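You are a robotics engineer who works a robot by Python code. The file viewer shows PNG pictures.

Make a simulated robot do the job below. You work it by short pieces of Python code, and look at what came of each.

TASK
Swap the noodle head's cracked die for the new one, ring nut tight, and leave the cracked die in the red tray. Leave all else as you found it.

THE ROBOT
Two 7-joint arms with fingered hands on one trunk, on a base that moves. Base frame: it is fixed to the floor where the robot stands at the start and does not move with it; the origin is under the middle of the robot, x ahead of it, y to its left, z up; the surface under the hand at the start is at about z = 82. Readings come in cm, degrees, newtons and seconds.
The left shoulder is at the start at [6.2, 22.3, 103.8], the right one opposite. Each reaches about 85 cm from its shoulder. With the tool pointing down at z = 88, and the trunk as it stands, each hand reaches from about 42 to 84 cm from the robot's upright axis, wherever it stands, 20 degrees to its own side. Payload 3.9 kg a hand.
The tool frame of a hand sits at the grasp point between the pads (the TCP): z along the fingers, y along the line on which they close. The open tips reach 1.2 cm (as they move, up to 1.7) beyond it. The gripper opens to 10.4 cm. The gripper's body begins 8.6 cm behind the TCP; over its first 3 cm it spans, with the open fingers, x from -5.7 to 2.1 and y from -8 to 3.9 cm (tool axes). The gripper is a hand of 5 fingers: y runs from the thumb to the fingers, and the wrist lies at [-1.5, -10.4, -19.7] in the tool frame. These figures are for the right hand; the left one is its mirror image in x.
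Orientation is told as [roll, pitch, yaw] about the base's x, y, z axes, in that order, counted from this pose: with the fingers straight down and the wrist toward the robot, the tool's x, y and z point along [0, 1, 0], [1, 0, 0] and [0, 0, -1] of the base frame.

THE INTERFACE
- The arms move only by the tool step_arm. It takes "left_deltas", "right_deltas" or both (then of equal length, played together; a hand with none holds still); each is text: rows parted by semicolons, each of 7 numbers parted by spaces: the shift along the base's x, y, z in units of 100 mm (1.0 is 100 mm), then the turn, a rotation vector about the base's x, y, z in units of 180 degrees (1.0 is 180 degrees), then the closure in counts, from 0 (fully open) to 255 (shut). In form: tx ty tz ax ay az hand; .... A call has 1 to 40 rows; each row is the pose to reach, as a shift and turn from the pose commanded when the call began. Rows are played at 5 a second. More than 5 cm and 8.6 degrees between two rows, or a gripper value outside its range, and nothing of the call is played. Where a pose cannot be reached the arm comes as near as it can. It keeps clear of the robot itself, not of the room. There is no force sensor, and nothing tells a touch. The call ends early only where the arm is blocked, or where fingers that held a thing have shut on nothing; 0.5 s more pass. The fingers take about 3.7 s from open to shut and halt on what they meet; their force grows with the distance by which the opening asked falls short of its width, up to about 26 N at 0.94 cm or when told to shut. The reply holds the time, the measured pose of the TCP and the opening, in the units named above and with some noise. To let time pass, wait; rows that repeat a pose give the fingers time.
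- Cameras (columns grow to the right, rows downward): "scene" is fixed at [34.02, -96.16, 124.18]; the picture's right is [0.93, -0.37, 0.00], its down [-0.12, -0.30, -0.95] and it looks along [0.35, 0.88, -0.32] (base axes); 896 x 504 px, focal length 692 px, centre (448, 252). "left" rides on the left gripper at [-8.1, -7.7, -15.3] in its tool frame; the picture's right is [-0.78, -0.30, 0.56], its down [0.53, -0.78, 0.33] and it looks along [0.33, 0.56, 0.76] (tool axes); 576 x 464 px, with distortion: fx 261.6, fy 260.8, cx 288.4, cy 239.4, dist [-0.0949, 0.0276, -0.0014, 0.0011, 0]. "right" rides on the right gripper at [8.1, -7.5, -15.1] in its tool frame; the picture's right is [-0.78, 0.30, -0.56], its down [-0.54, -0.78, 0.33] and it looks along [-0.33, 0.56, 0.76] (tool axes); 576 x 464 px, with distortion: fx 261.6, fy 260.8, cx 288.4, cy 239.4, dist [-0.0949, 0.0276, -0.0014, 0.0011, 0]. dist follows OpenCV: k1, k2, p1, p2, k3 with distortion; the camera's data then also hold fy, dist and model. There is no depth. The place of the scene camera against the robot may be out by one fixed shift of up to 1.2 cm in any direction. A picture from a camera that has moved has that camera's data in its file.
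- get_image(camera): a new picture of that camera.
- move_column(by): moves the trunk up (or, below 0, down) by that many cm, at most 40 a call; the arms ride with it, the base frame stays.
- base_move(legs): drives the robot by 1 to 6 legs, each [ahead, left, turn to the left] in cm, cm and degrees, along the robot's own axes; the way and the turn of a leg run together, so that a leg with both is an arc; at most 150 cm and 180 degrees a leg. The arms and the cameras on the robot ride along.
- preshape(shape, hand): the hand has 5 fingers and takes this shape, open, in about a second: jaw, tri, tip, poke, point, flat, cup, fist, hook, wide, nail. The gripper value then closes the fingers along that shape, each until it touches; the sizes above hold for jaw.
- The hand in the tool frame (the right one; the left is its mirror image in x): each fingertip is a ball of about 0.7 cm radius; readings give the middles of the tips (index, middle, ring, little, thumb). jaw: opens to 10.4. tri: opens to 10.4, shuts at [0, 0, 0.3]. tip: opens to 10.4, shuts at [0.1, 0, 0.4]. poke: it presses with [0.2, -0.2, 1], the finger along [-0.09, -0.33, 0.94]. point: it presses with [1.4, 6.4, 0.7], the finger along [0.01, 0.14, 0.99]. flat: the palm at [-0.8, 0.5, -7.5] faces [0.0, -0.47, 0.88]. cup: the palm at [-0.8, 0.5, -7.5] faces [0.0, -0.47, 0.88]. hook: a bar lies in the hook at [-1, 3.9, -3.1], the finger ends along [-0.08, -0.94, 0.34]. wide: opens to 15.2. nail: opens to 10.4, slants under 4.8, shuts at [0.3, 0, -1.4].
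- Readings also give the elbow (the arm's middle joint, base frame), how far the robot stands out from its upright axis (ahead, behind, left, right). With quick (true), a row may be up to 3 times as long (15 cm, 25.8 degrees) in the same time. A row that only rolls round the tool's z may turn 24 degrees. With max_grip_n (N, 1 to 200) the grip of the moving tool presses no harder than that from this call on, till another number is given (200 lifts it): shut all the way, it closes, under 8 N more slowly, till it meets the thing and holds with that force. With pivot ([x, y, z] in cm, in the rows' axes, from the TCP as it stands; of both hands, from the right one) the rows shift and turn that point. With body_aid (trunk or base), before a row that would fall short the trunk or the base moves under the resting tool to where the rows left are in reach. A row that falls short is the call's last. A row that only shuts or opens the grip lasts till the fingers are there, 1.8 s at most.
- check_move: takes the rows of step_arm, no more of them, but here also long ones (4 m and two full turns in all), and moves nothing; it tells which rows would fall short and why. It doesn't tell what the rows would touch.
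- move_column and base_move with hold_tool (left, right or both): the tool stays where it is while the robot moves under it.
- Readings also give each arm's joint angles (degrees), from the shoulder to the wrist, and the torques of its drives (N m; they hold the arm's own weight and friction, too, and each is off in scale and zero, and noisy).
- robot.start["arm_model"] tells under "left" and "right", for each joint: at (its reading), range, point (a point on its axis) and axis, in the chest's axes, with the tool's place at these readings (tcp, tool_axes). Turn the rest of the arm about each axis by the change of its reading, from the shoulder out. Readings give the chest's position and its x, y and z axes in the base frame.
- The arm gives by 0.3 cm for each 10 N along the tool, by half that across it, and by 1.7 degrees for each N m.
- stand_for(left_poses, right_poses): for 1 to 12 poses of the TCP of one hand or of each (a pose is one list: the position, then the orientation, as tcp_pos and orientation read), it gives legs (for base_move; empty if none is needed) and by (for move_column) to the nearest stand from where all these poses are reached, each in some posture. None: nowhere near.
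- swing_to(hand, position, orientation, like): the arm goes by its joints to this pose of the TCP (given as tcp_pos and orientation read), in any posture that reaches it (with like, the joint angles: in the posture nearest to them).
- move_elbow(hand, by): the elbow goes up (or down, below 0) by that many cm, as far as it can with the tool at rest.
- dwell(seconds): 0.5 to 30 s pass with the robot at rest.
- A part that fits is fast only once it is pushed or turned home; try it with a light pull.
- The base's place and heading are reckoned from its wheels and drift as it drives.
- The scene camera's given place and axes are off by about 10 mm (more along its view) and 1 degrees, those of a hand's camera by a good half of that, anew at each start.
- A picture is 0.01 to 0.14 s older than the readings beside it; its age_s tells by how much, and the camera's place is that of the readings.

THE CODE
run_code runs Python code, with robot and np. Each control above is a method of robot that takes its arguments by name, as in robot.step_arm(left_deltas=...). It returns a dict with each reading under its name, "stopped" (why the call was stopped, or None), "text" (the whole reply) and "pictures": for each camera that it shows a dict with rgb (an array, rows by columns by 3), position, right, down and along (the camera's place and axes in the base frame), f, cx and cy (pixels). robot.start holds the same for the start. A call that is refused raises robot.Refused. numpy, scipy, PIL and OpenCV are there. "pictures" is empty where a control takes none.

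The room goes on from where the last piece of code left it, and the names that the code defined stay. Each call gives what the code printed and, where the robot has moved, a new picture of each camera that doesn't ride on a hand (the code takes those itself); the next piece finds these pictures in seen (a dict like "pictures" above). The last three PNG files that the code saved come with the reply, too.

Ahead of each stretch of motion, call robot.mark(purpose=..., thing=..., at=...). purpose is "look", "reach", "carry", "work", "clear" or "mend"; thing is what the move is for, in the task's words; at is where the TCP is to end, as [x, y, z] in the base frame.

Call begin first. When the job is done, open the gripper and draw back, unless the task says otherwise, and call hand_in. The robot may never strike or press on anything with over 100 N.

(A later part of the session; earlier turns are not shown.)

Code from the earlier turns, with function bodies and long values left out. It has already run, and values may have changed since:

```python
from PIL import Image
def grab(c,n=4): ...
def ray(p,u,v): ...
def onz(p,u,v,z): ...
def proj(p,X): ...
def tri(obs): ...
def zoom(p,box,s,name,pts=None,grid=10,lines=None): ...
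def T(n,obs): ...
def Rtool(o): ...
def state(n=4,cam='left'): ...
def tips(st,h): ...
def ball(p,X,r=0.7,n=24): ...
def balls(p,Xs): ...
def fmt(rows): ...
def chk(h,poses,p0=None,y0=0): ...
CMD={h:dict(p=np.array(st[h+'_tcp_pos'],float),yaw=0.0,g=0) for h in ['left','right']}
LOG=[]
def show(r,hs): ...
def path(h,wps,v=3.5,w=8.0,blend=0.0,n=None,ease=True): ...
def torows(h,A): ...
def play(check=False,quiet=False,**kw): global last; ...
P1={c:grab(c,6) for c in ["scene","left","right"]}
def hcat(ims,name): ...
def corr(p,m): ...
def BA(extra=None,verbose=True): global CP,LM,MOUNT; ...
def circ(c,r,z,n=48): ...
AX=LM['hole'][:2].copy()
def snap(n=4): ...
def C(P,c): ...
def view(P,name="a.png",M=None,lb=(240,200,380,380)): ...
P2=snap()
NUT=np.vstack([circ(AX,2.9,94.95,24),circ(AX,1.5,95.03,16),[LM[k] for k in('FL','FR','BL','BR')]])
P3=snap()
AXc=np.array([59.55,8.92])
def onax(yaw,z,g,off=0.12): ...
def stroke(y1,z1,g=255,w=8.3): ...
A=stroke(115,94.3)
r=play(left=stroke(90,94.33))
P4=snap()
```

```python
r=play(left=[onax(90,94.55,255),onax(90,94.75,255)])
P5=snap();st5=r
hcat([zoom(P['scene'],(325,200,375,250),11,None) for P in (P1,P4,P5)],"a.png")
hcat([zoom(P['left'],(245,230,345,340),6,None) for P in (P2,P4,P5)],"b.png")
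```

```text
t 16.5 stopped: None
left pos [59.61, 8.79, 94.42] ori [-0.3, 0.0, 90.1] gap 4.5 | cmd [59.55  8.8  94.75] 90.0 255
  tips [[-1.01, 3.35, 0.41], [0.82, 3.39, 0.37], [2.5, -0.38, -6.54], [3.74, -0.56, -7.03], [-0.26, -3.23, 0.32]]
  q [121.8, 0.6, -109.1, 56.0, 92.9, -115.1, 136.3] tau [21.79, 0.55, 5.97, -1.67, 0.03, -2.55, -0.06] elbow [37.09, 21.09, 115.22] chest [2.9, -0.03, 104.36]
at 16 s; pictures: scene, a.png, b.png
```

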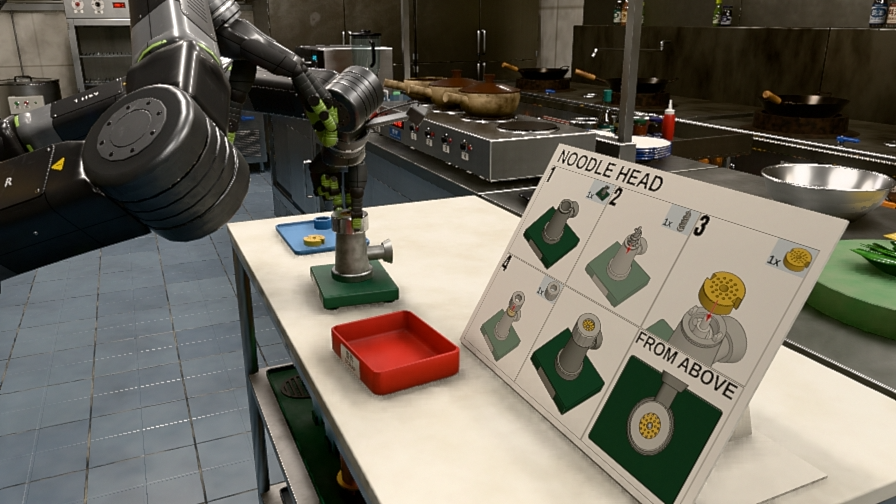

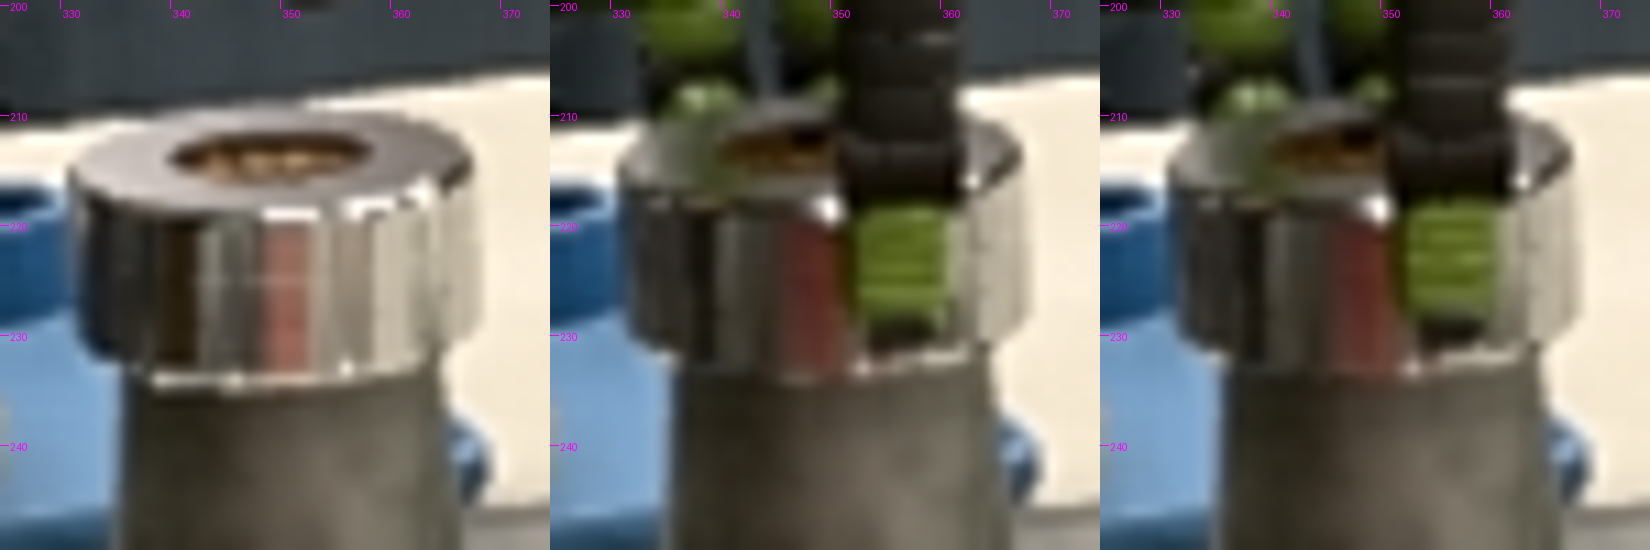

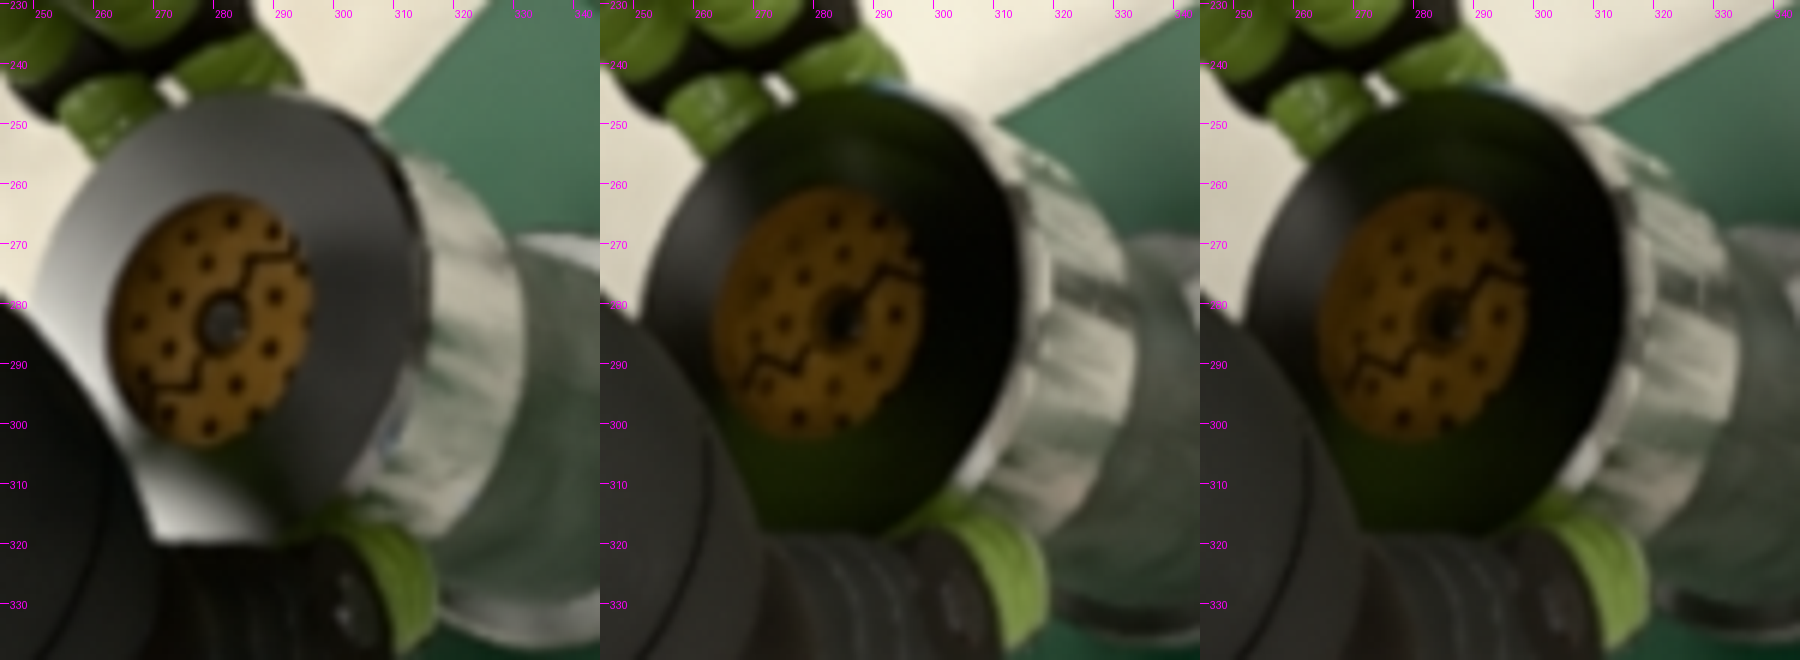

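```python
def rewind(y1,z,g=60):
    y0=CMD['left']['yaw']
    A=[[*AXc,z,y0,CMD['left']['g']],[*AXc,z,y0,g]]
    n=int(np.ceil(abs(y1-y0)/18+1.6));wt=np.ones(n);wt[0]=wt[-1]=.4;wt[1]=wt[-2]=.8
    A+=[[*AXc,z,y0+(y1-y0)*t,g] for t in np.cumsum(wt)/wt.sum()]
    return A
r=play(left=rewind(-110,94.3))
P6=snap();st6=r
view(P6,M=NUT)
```

```text
t 21.3 stopped: None
left pos [59.4, 8.73, 94.43] ori [0.1, -0.4, -110.1] gap 8.34 | cmd [59.55  8.92 94.3 ] -110.0 60
  tips [[-0.9, 4.75, 0.54], [0.82, 4.79, 0.4], [2.49, -0.75, -5.62], [3.66, -0.81, -6.26], [-0.01, -4.82, 0.34]]
  q [107.7, 19.5, -82.2, 49.5, 125.2, -93.4, -74.9] tau [18.05, -0.6, 5.12, 0.42, 0.66, 0.11, 0.12] elbow [37.38, 31.55, 108.34] chest [2.58, 0.01, 104.42]
at 21 s; pictures: scene, a.png
```

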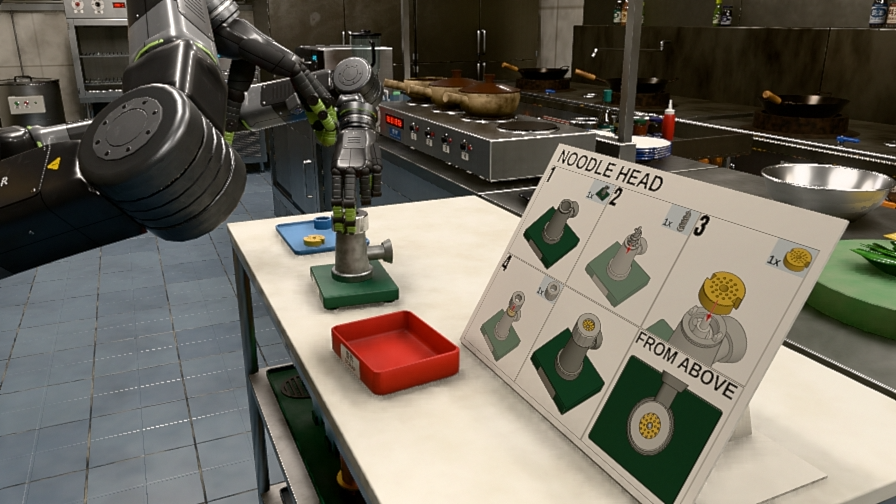

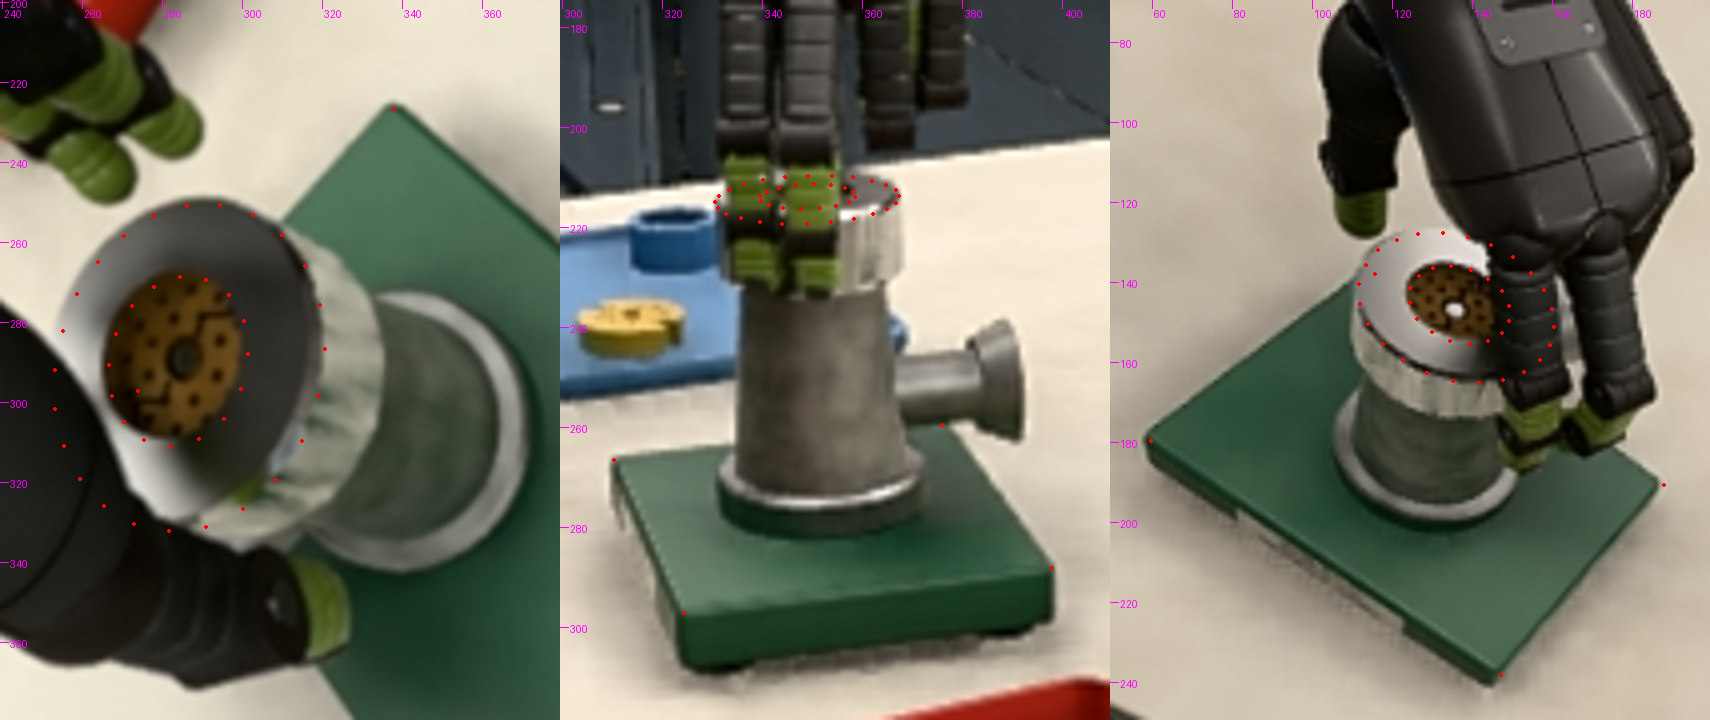

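```python
def grip_stroke(z0,y1,z1,w=8.3):
    y0=CMD['left']['yaw'];g=CMD['left']['g']
    A=[onax(y0,z0,g+12),onax(y0,z0,255)]
    n=int(np.ceil(abs(y1-y0)/w+1.6));wt=np.ones(n);wt[0]=wt[-1]=.4;wt[1]=wt[-2]=.8
    return A+[onax(y0+(y1-y0)*t,z0+(z1-z0)*t,255) for t in np.cumsum(wt)/wt.sum()]
r=play(left=grip_stroke(94.28,90,94.8))
P7=snap();st7=r
view(P7,M=NUT)
hcat([zoom(P['scene'],(325,200,375,250),11,None) for P in (P1,P4,P7)],"b.png")
```

```text
t 28.8 stopped: None
left pos [59.55, 8.82, 94.55] ori [-0.3, -0.2, 89.9] gap 4.47 | cmd [59.55  8.8  94.8 ] 90.0 255
  tips [[-0.89, 3.19, 0.39], [0.92, 3.35, 0.37], [2.5, -0.39, -6.48], [3.67, -0.49, -7.07], [-0.14, -3.28, 0.25]]
  q [123.3, -0.1, -112.8, 55.7, 96.0, -113.2, 135.6] tau [20.36, 0.12, 6.4, -2.35, 0.14, -1.48, -0.06] elbow [36.53, 20.43, 115.66] chest [2.72, -0.01, 104.46]
at 29 s; pictures: scene, a.png, b.png
```

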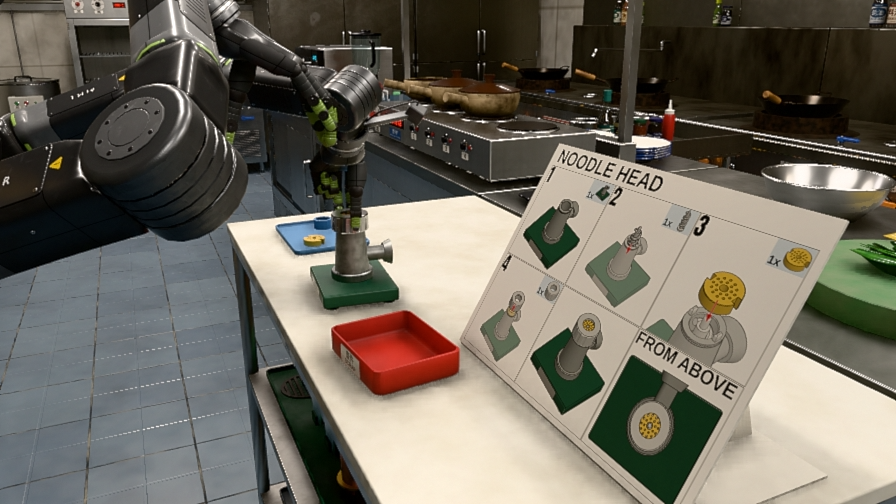

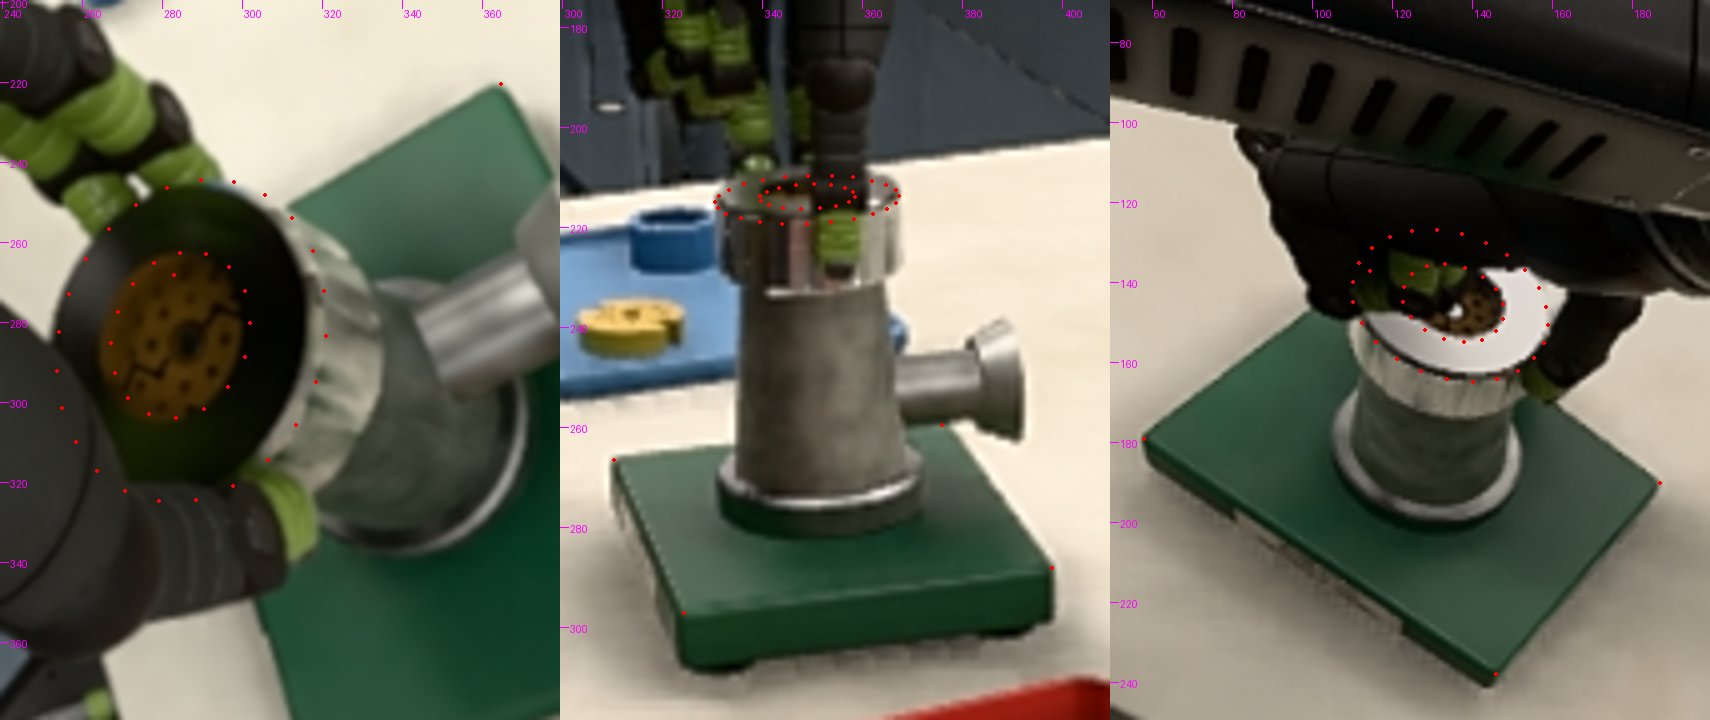

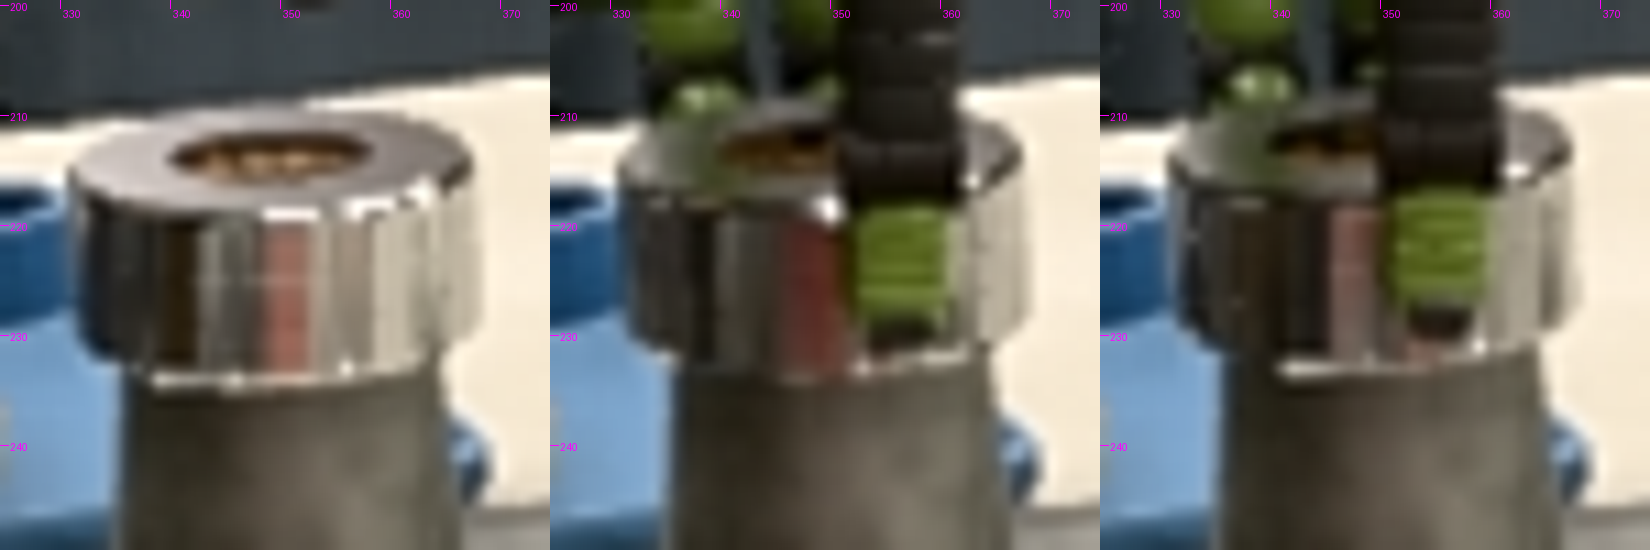

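```python
r=play(left=rewind(-110,94.38,66),quiet=True)
r=play(left=grip_stroke(94.33,90,94.9))
P8=snap();st8=r
view(P8,M=NUT)
hcat([zoom(P['scene'],(325,200,375,250),11,None) for P in (P1,P7,P8)],"b.png")
```

```text
t 40.1 stopped: None
left pos [59.72, 8.89, 94.6] ori [0.0, -0.1, 90.2] gap 4.49 | cmd [59.55  8.8  94.9 ] 90.0 255
  tips [[-1.04, 3.14, 0.48], [0.67, 3.32, 0.4], [2.52, -0.4, -6.63], [3.71, -0.52, -7.13], [-0.13, -3.27, 0.32]]
  q [124.0, -0.8, -114.8, 54.8, 98.0, -112.4, 135.3] tau [19.96, -1.14, 6.35, -2.36, 0.68, -1.37, -0.13] elbow [36.64, 19.95, 116.2] chest [2.82, 0.05, 104.65]
at 40 s; pictures: scene, a.png, b.png
```

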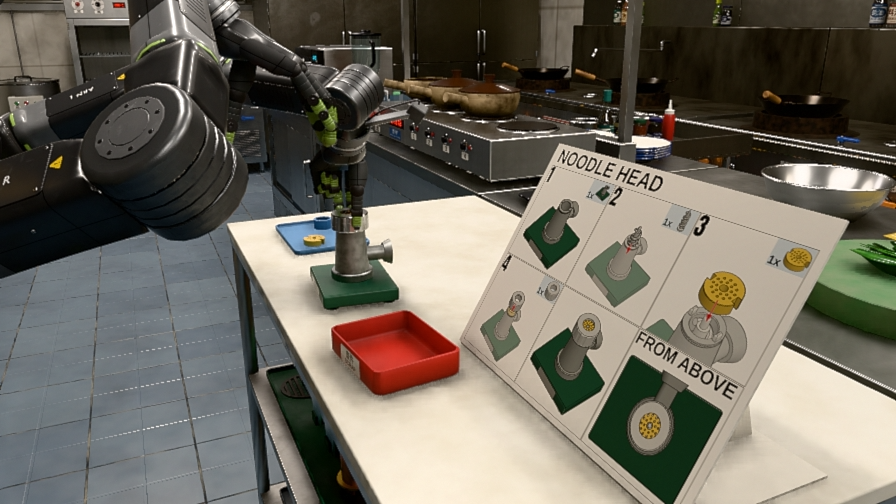

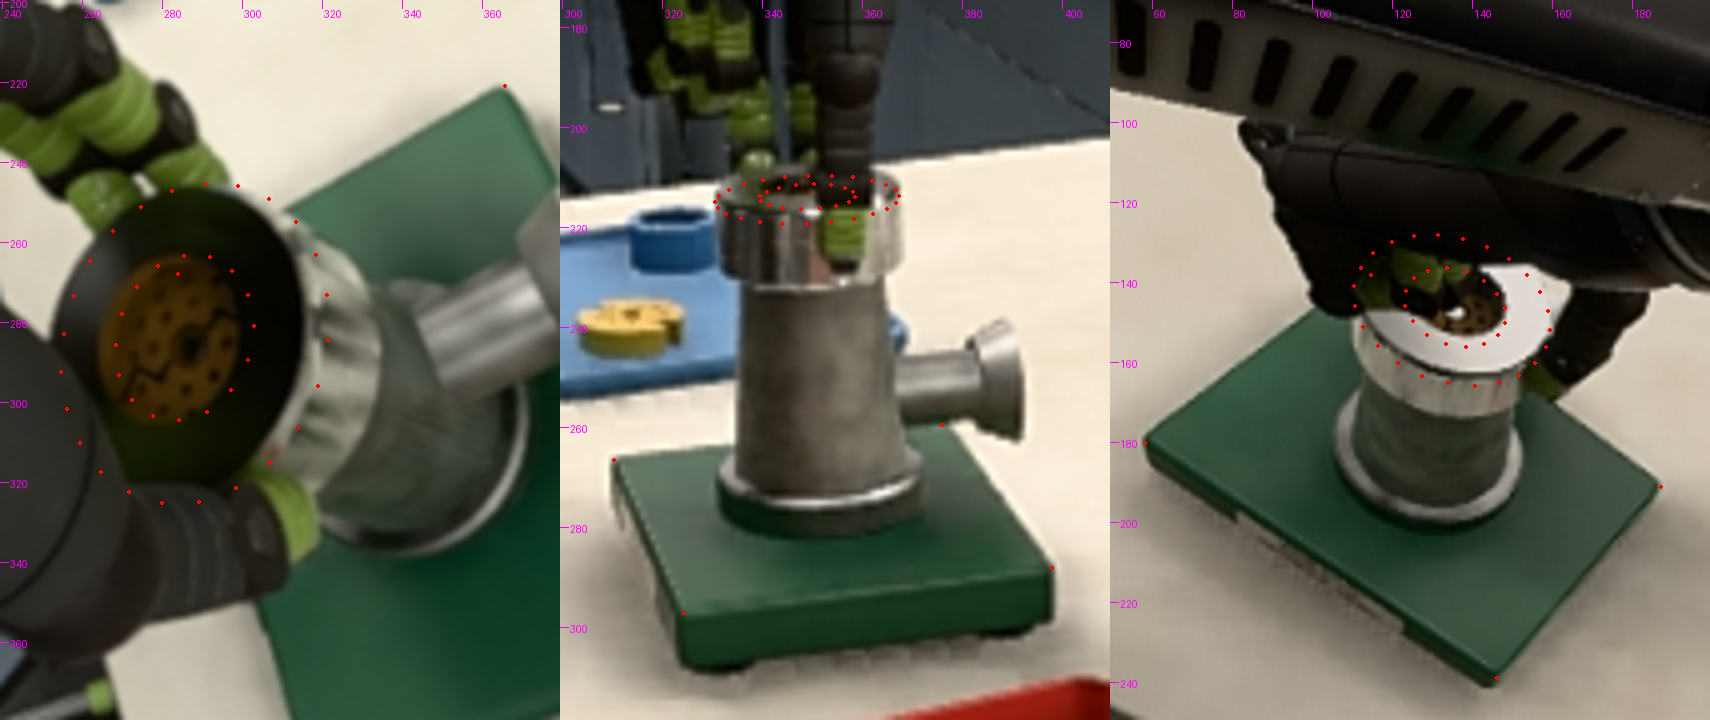

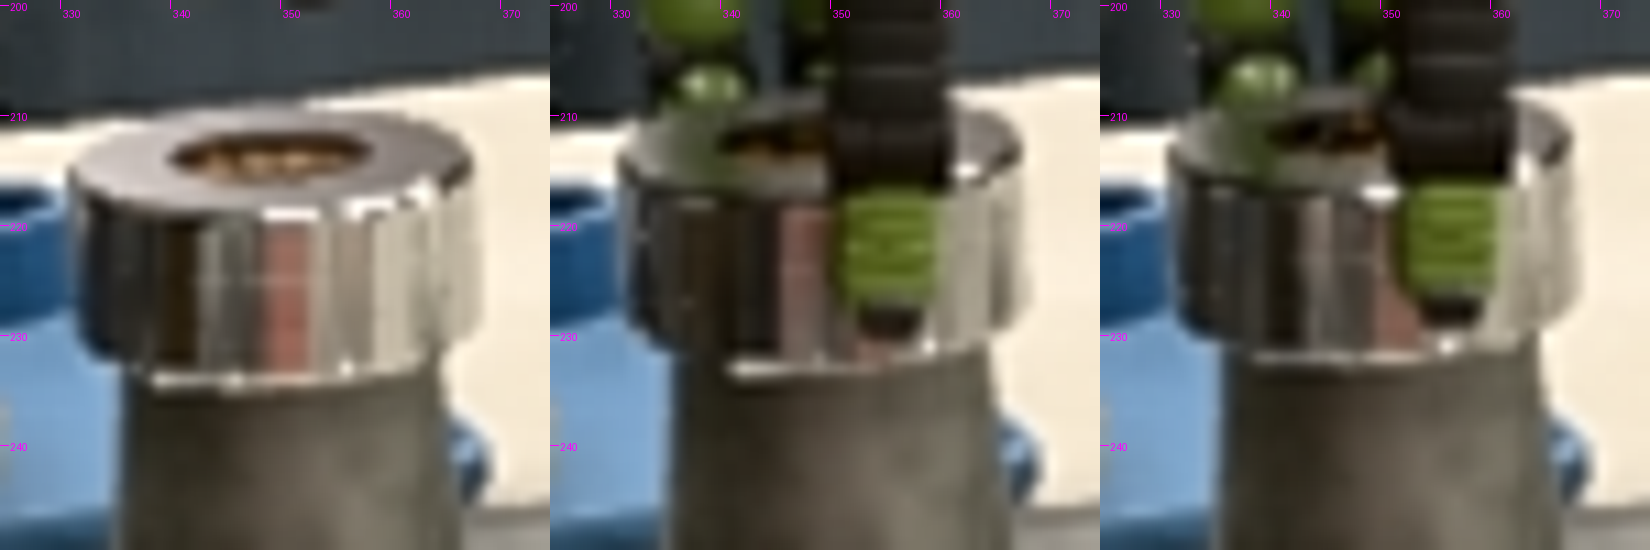

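```python
r=play(left=rewind(-110,94.48,66),quiet=True)
r=play(left=grip_stroke(94.42,90,95.0))
P9=snap();st9=r
view(P9,M=NUT)
hcat([zoom(P['scene'],(325,200,375,250),11,None) for P in (P1,P8,P9)],"b.png")
```

```text
t 51.5 stopped: None
left pos [59.7, 8.95, 94.64] ori [0.2, -0.2, 89.8] gap 4.39 | cmd [59.55  8.8  95.  ] 90.0 255
  tips [[-1.0, 3.06, 0.43], [0.78, 3.18, 0.39], [2.46, -0.39, -6.52], [3.7, -0.65, -6.98], [-0.1, -3.38, 0.32]]
  q [125.1, -1.1, -116.4, 55.0, 99.6, -111.7, 134.5] tau [20.0, -0.24, 5.86, -2.69, 0.24, -1.0, 0.02] elbow [36.51, 19.9, 116.4] chest [2.82, 0.16, 104.5]
at 51 s; pictures: scene, a.png, b.png
```

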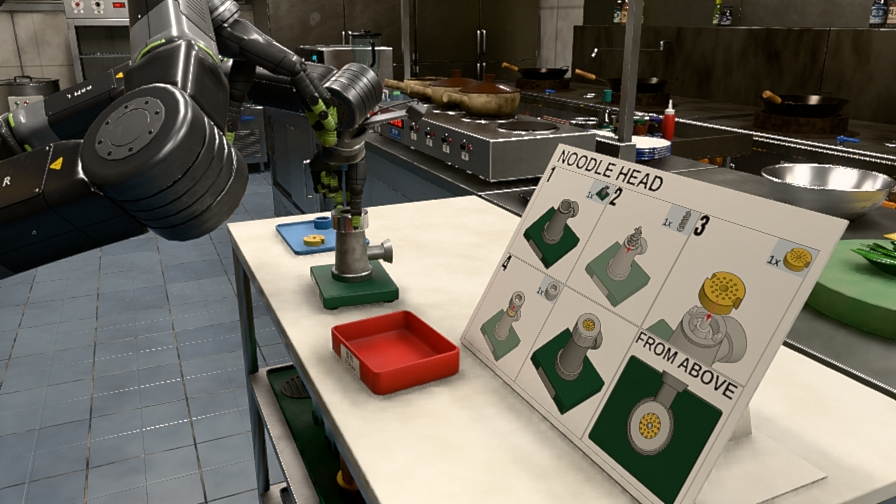

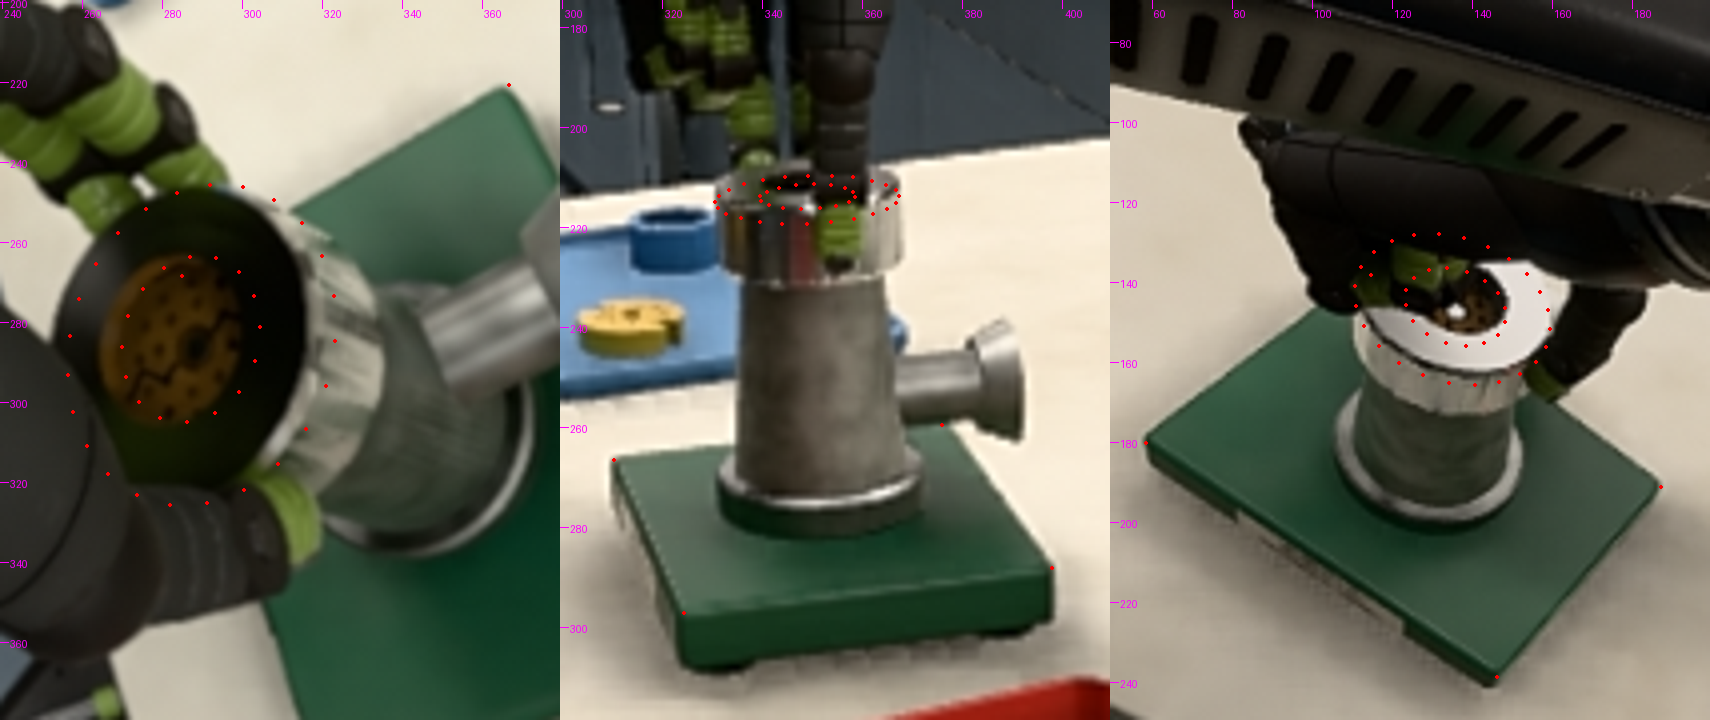

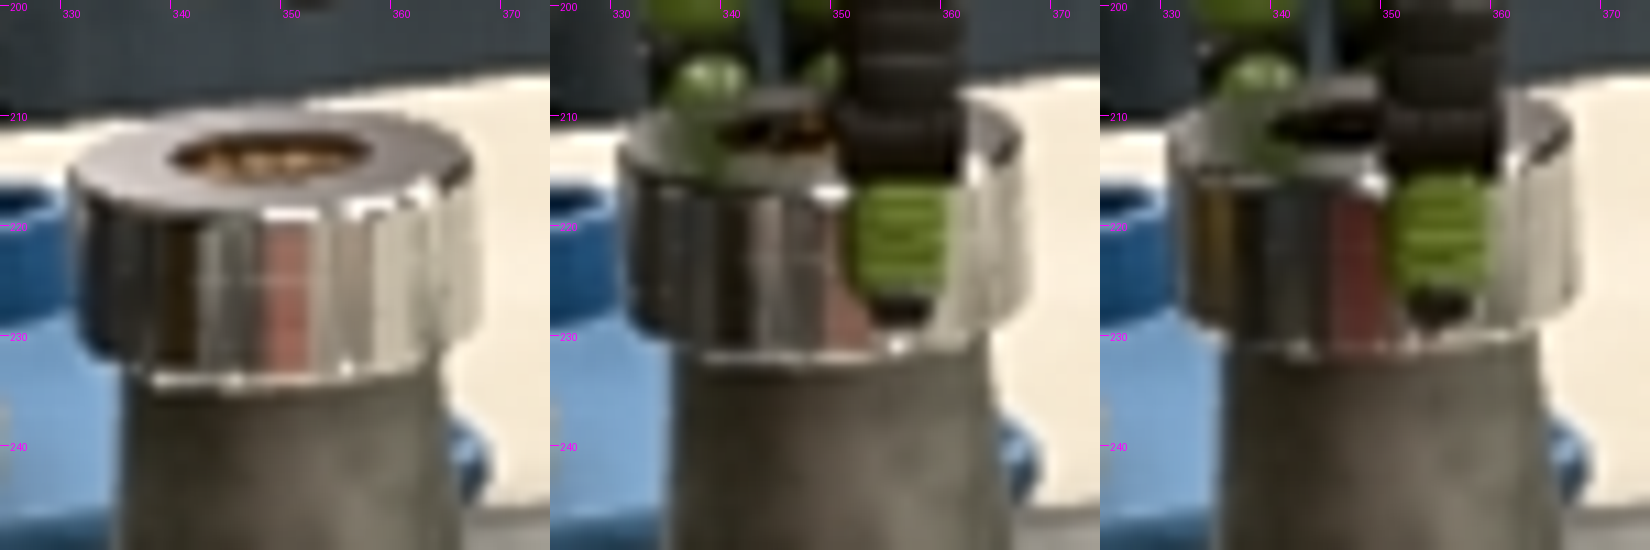

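```python
r=play(left=rewind(-110,94.58,66),quiet=True)
r=play(left=grip_stroke(94.52,90,95.1))
P10=snap();st10=r
view(P10,M=NUT)
hcat([zoom(P['scene'],(325,200,375,250),11,None) for P in (P1,P9,P10)],"b.png")
```

```text
t 63.2 stopped: None
left pos [59.76, 8.97, 94.69] ori [-0.3, -0.1, 89.8] gap 4.39 | cmd [59.55  8.8  95.1 ] 90.0 255
  tips [[-1.07, 3.13, 0.42], [0.83, 3.33, 0.39], [2.47, -0.43, -6.58], [3.79, -0.58, -7.02], [-0.13, -3.39, 0.31]]
  q [126.2, -1.3, -118.2, 55.5, 101.3, -110.4, 134.8] tau [20.96, -0.61, 6.3, -3.34, 0.25, -1.64, -0.06] elbow [36.2, 19.8, 117.17] chest [2.87, 0.05, 104.5]
at 63 s; pictures: scene, a.png, b.png
```

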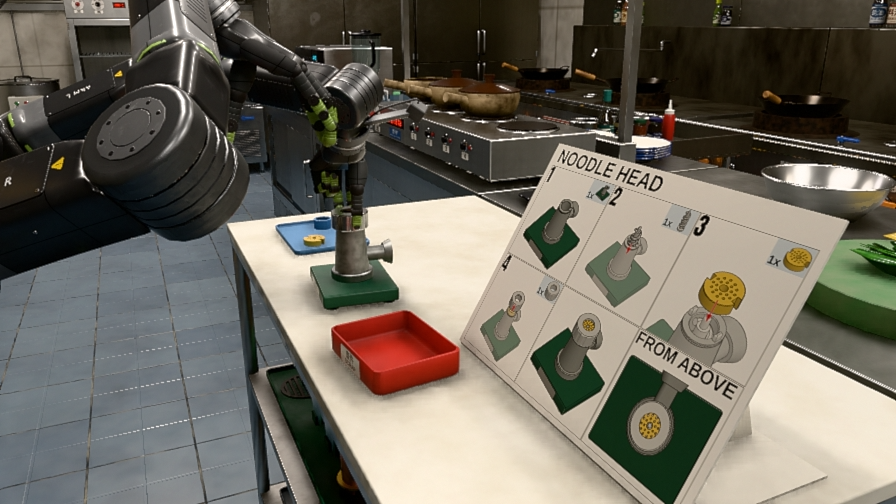

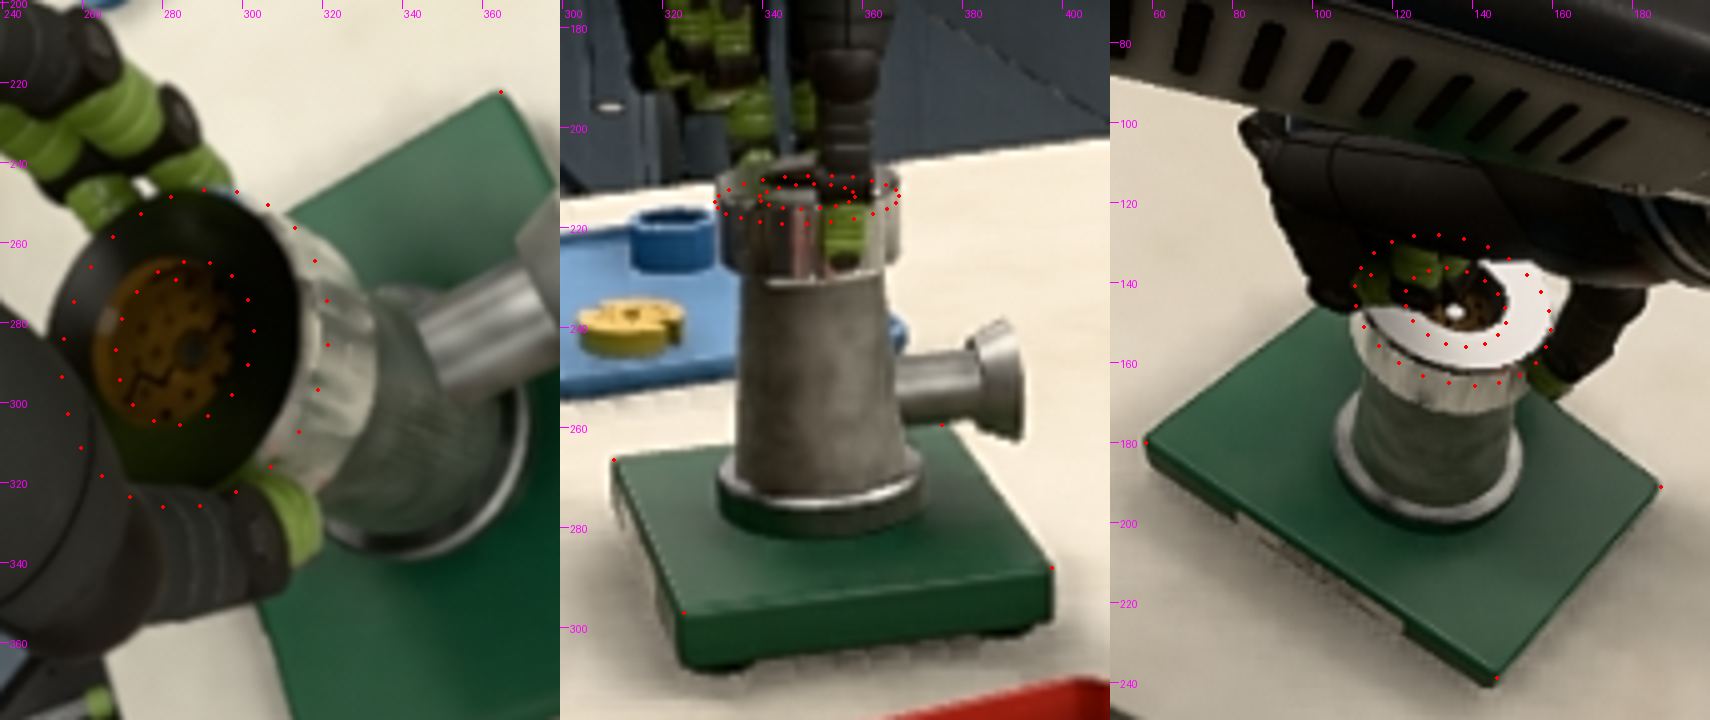

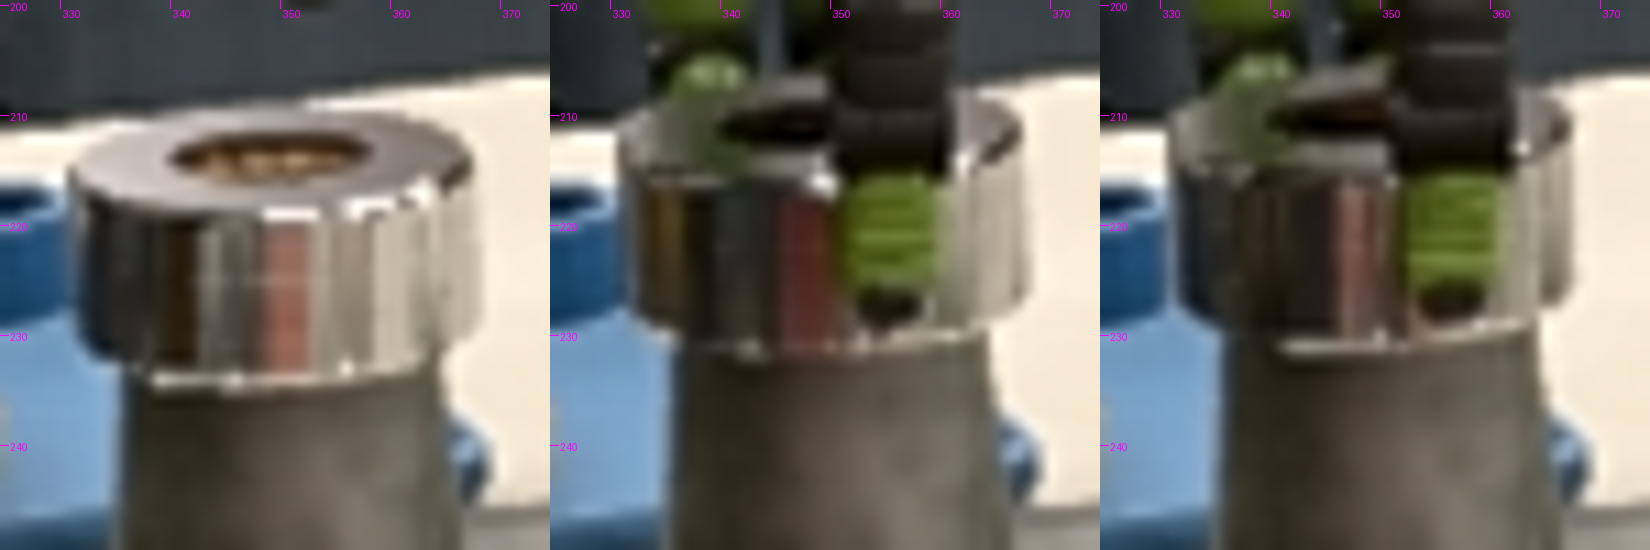

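```python
for c,r_ in LOG[-8:]: print(c['left']['p'],c['left']['yaw'],r_['left_tcp_pos'],r_['left_orientation'])
r=play(left=rewind(-110,94.68,66))
r=play(left=grip_stroke(94.65,90,95.2))
P11=snap();st11=r
view(P11,M=NUT)
hcat([zoom(P['scene'],(325,200,375,250),11,None) for P in (P1,P10,P11)],"b.png")
```

```text
[59.55  8.92 94.3 ] -110.0 [59.4, 8.73, 94.43] [0.1, -0.4, -110.1]
[59.55  8.8  94.8 ] 90.0 [59.55, 8.82, 94.55] [-0.3, -0.2, 89.9]
[59.55  8.92 94.38] -110.0 [59.25, 8.63, 94.53] [-0.3, -0.4, -110.0]
[59.55  8.8  94.9 ] 90.0 [59.72, 8.89, 94.6] [0.0, -0.1, 90.2]
[59.55  8.92 94.48] -110.0 [59.4, 8.83, 94.63] [0.1, -0.1, -110.1]
[59.55  8.8  95.  ] 90.0 [59.7, 8.95, 94.64] [0.2, -0.2, 89.8]
[59.55  8.92 94.58] -110.0 [59.37, 8.91, 94.5] [-0.2, -0.3, -110.0]
[59.55  8.8  95.1 ] 90.0 [59.76, 8.97, 94.69] [-0.3, -0.1, 89.8]
t 67.7 stopped: None
left pos [59.2, 8.89, 94.7] ori [-0.1, -0.4, -110.2] gap 7.75 | cmd [59.55  8.92 94.68] -110.0 66
  tips [[-0.96, 4.6, 0.41], [0.88, 4.63, 0.39], [2.43, -0.72, -5.62], [3.67, -0.81, -6.25], [0.04, -4.51, 0.29]]
  q [108.5, 19.9, -83.3, 49.8, 126.4, -93.3, -74.7] tau [18.27, -0.64, 5.07, 0.32, 0.63, 0.21, 0.11] elbow [37.34, 31.71, 108.23] chest [2.6, -0.08, 104.44]
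t 74.8 stopped: None
left pos [59.58, 8.77, 95.31] ori [-0.2, 0.1, 90.0] gap 4.47 | cmd [59.55  8.8  95.2 ] 90.0 255
  tips [[-0.93, 3.04, 0.4], [0.73, 3.28, 0.34], [2.53, -0.41, -6.65], [3.72, -0.45, -7.13], [-0.06, -3.46, 0.33]]
  q [126.7, -1.6, -118.3, 54.8, 101.8, -110.8, 134.3] tau [16.99, 0.71, 4.32, -2.31, 0.21, -1.18, -0.01] elbow [35.85, 19.7, 117.39] chest [2.69, -0.1, 104.39]
at 75 s; pictures: scene, a.png, b.png
```

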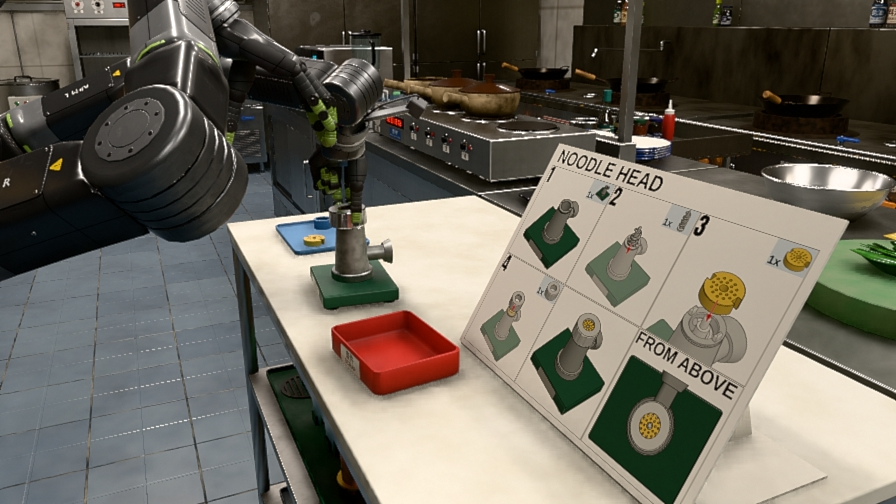

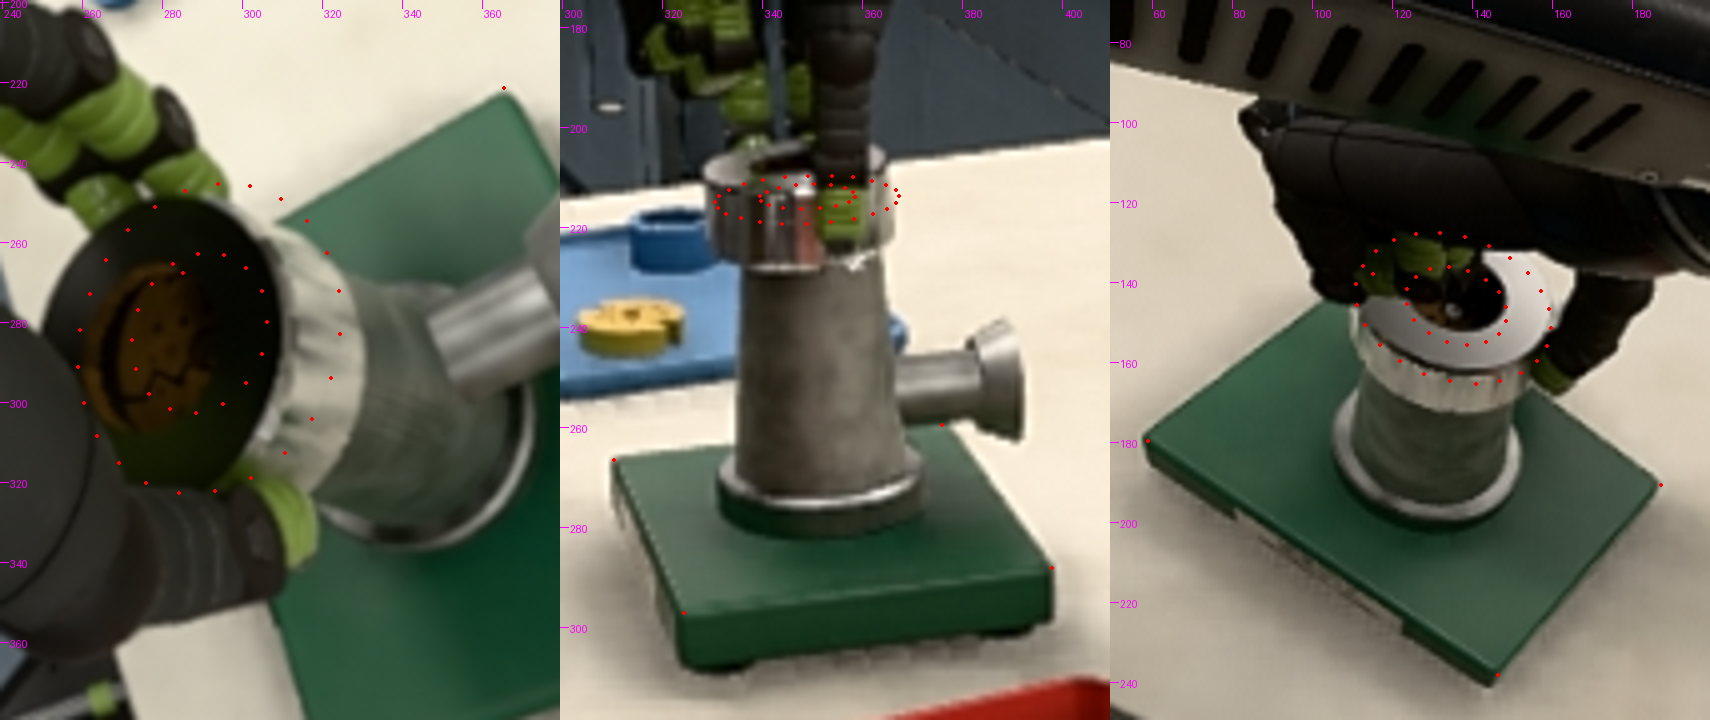

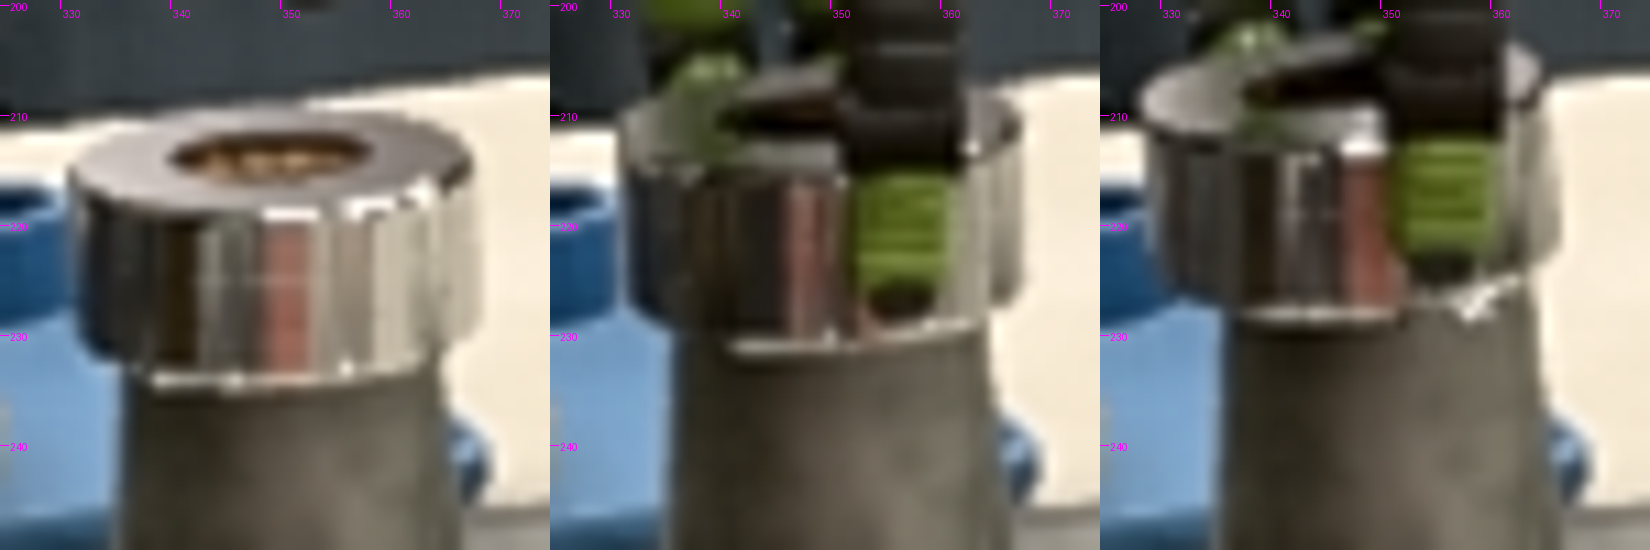

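```python
robot.mark(purpose="carry",thing="ring nut",at=[59,23.3,84.0])
r=play(left=[[59.7,8.8,95.7,90,255],[59.75,8.8,96.6,90,255],[59.75,8.8,97.8,90,255],[59.75,8.8,99.0,90,255],[59.75,9.4,99.8,87,255],[59.7,11.5,100,80,255],[59.6,14.5,99.6,72,255],[59.4,17.8,98.4,64,255],[59.2,20.6,96.3,56,255],[59,22.5,93.5,48,255],[59,23.2,90.6,41,255],[59,23.3,88.4,36,255],[59,23.3,87.2,35,255]])
P12=snap();st12=r
view(P12)
Image.fromarray(np.hstack([P12["left"]["rgb"],P12["right"]["rgb"]])).resize((1728,696),Image.LANCZOS).save("b.png")
hcat([zoom(P12['scene'],(305,195,385,275),10,None),zoom(P12['right'],(105,120,170,185),12,None)],"c.png")
```

```text
t 77.9 stopped: None
left pos [58.88, 23.26, 87.31] ori [0.1, 0.1, 35.0] gap 4.31 | cmd [59.  23.3 87.2] 35.0 255
  tips [[-0.96, 2.85, 0.44], [0.82, 3.22, 0.37], [2.53, -0.41, -6.65], [3.72, -0.45, -7.13], [-0.16, -3.37, 0.34]]
  q [128.4, 37.6, -122.0, 100.7, 71.3, -76.0, 99.6] tau [15.09, -2.47, 6.57, -2.38, -0.84, -0.25, 0.13] elbow [30.38, 40.87, 115.56] chest [2.59, 0.14, 104.53]
at 78 s; pictures: scene, a.png, b.png, c.png
```

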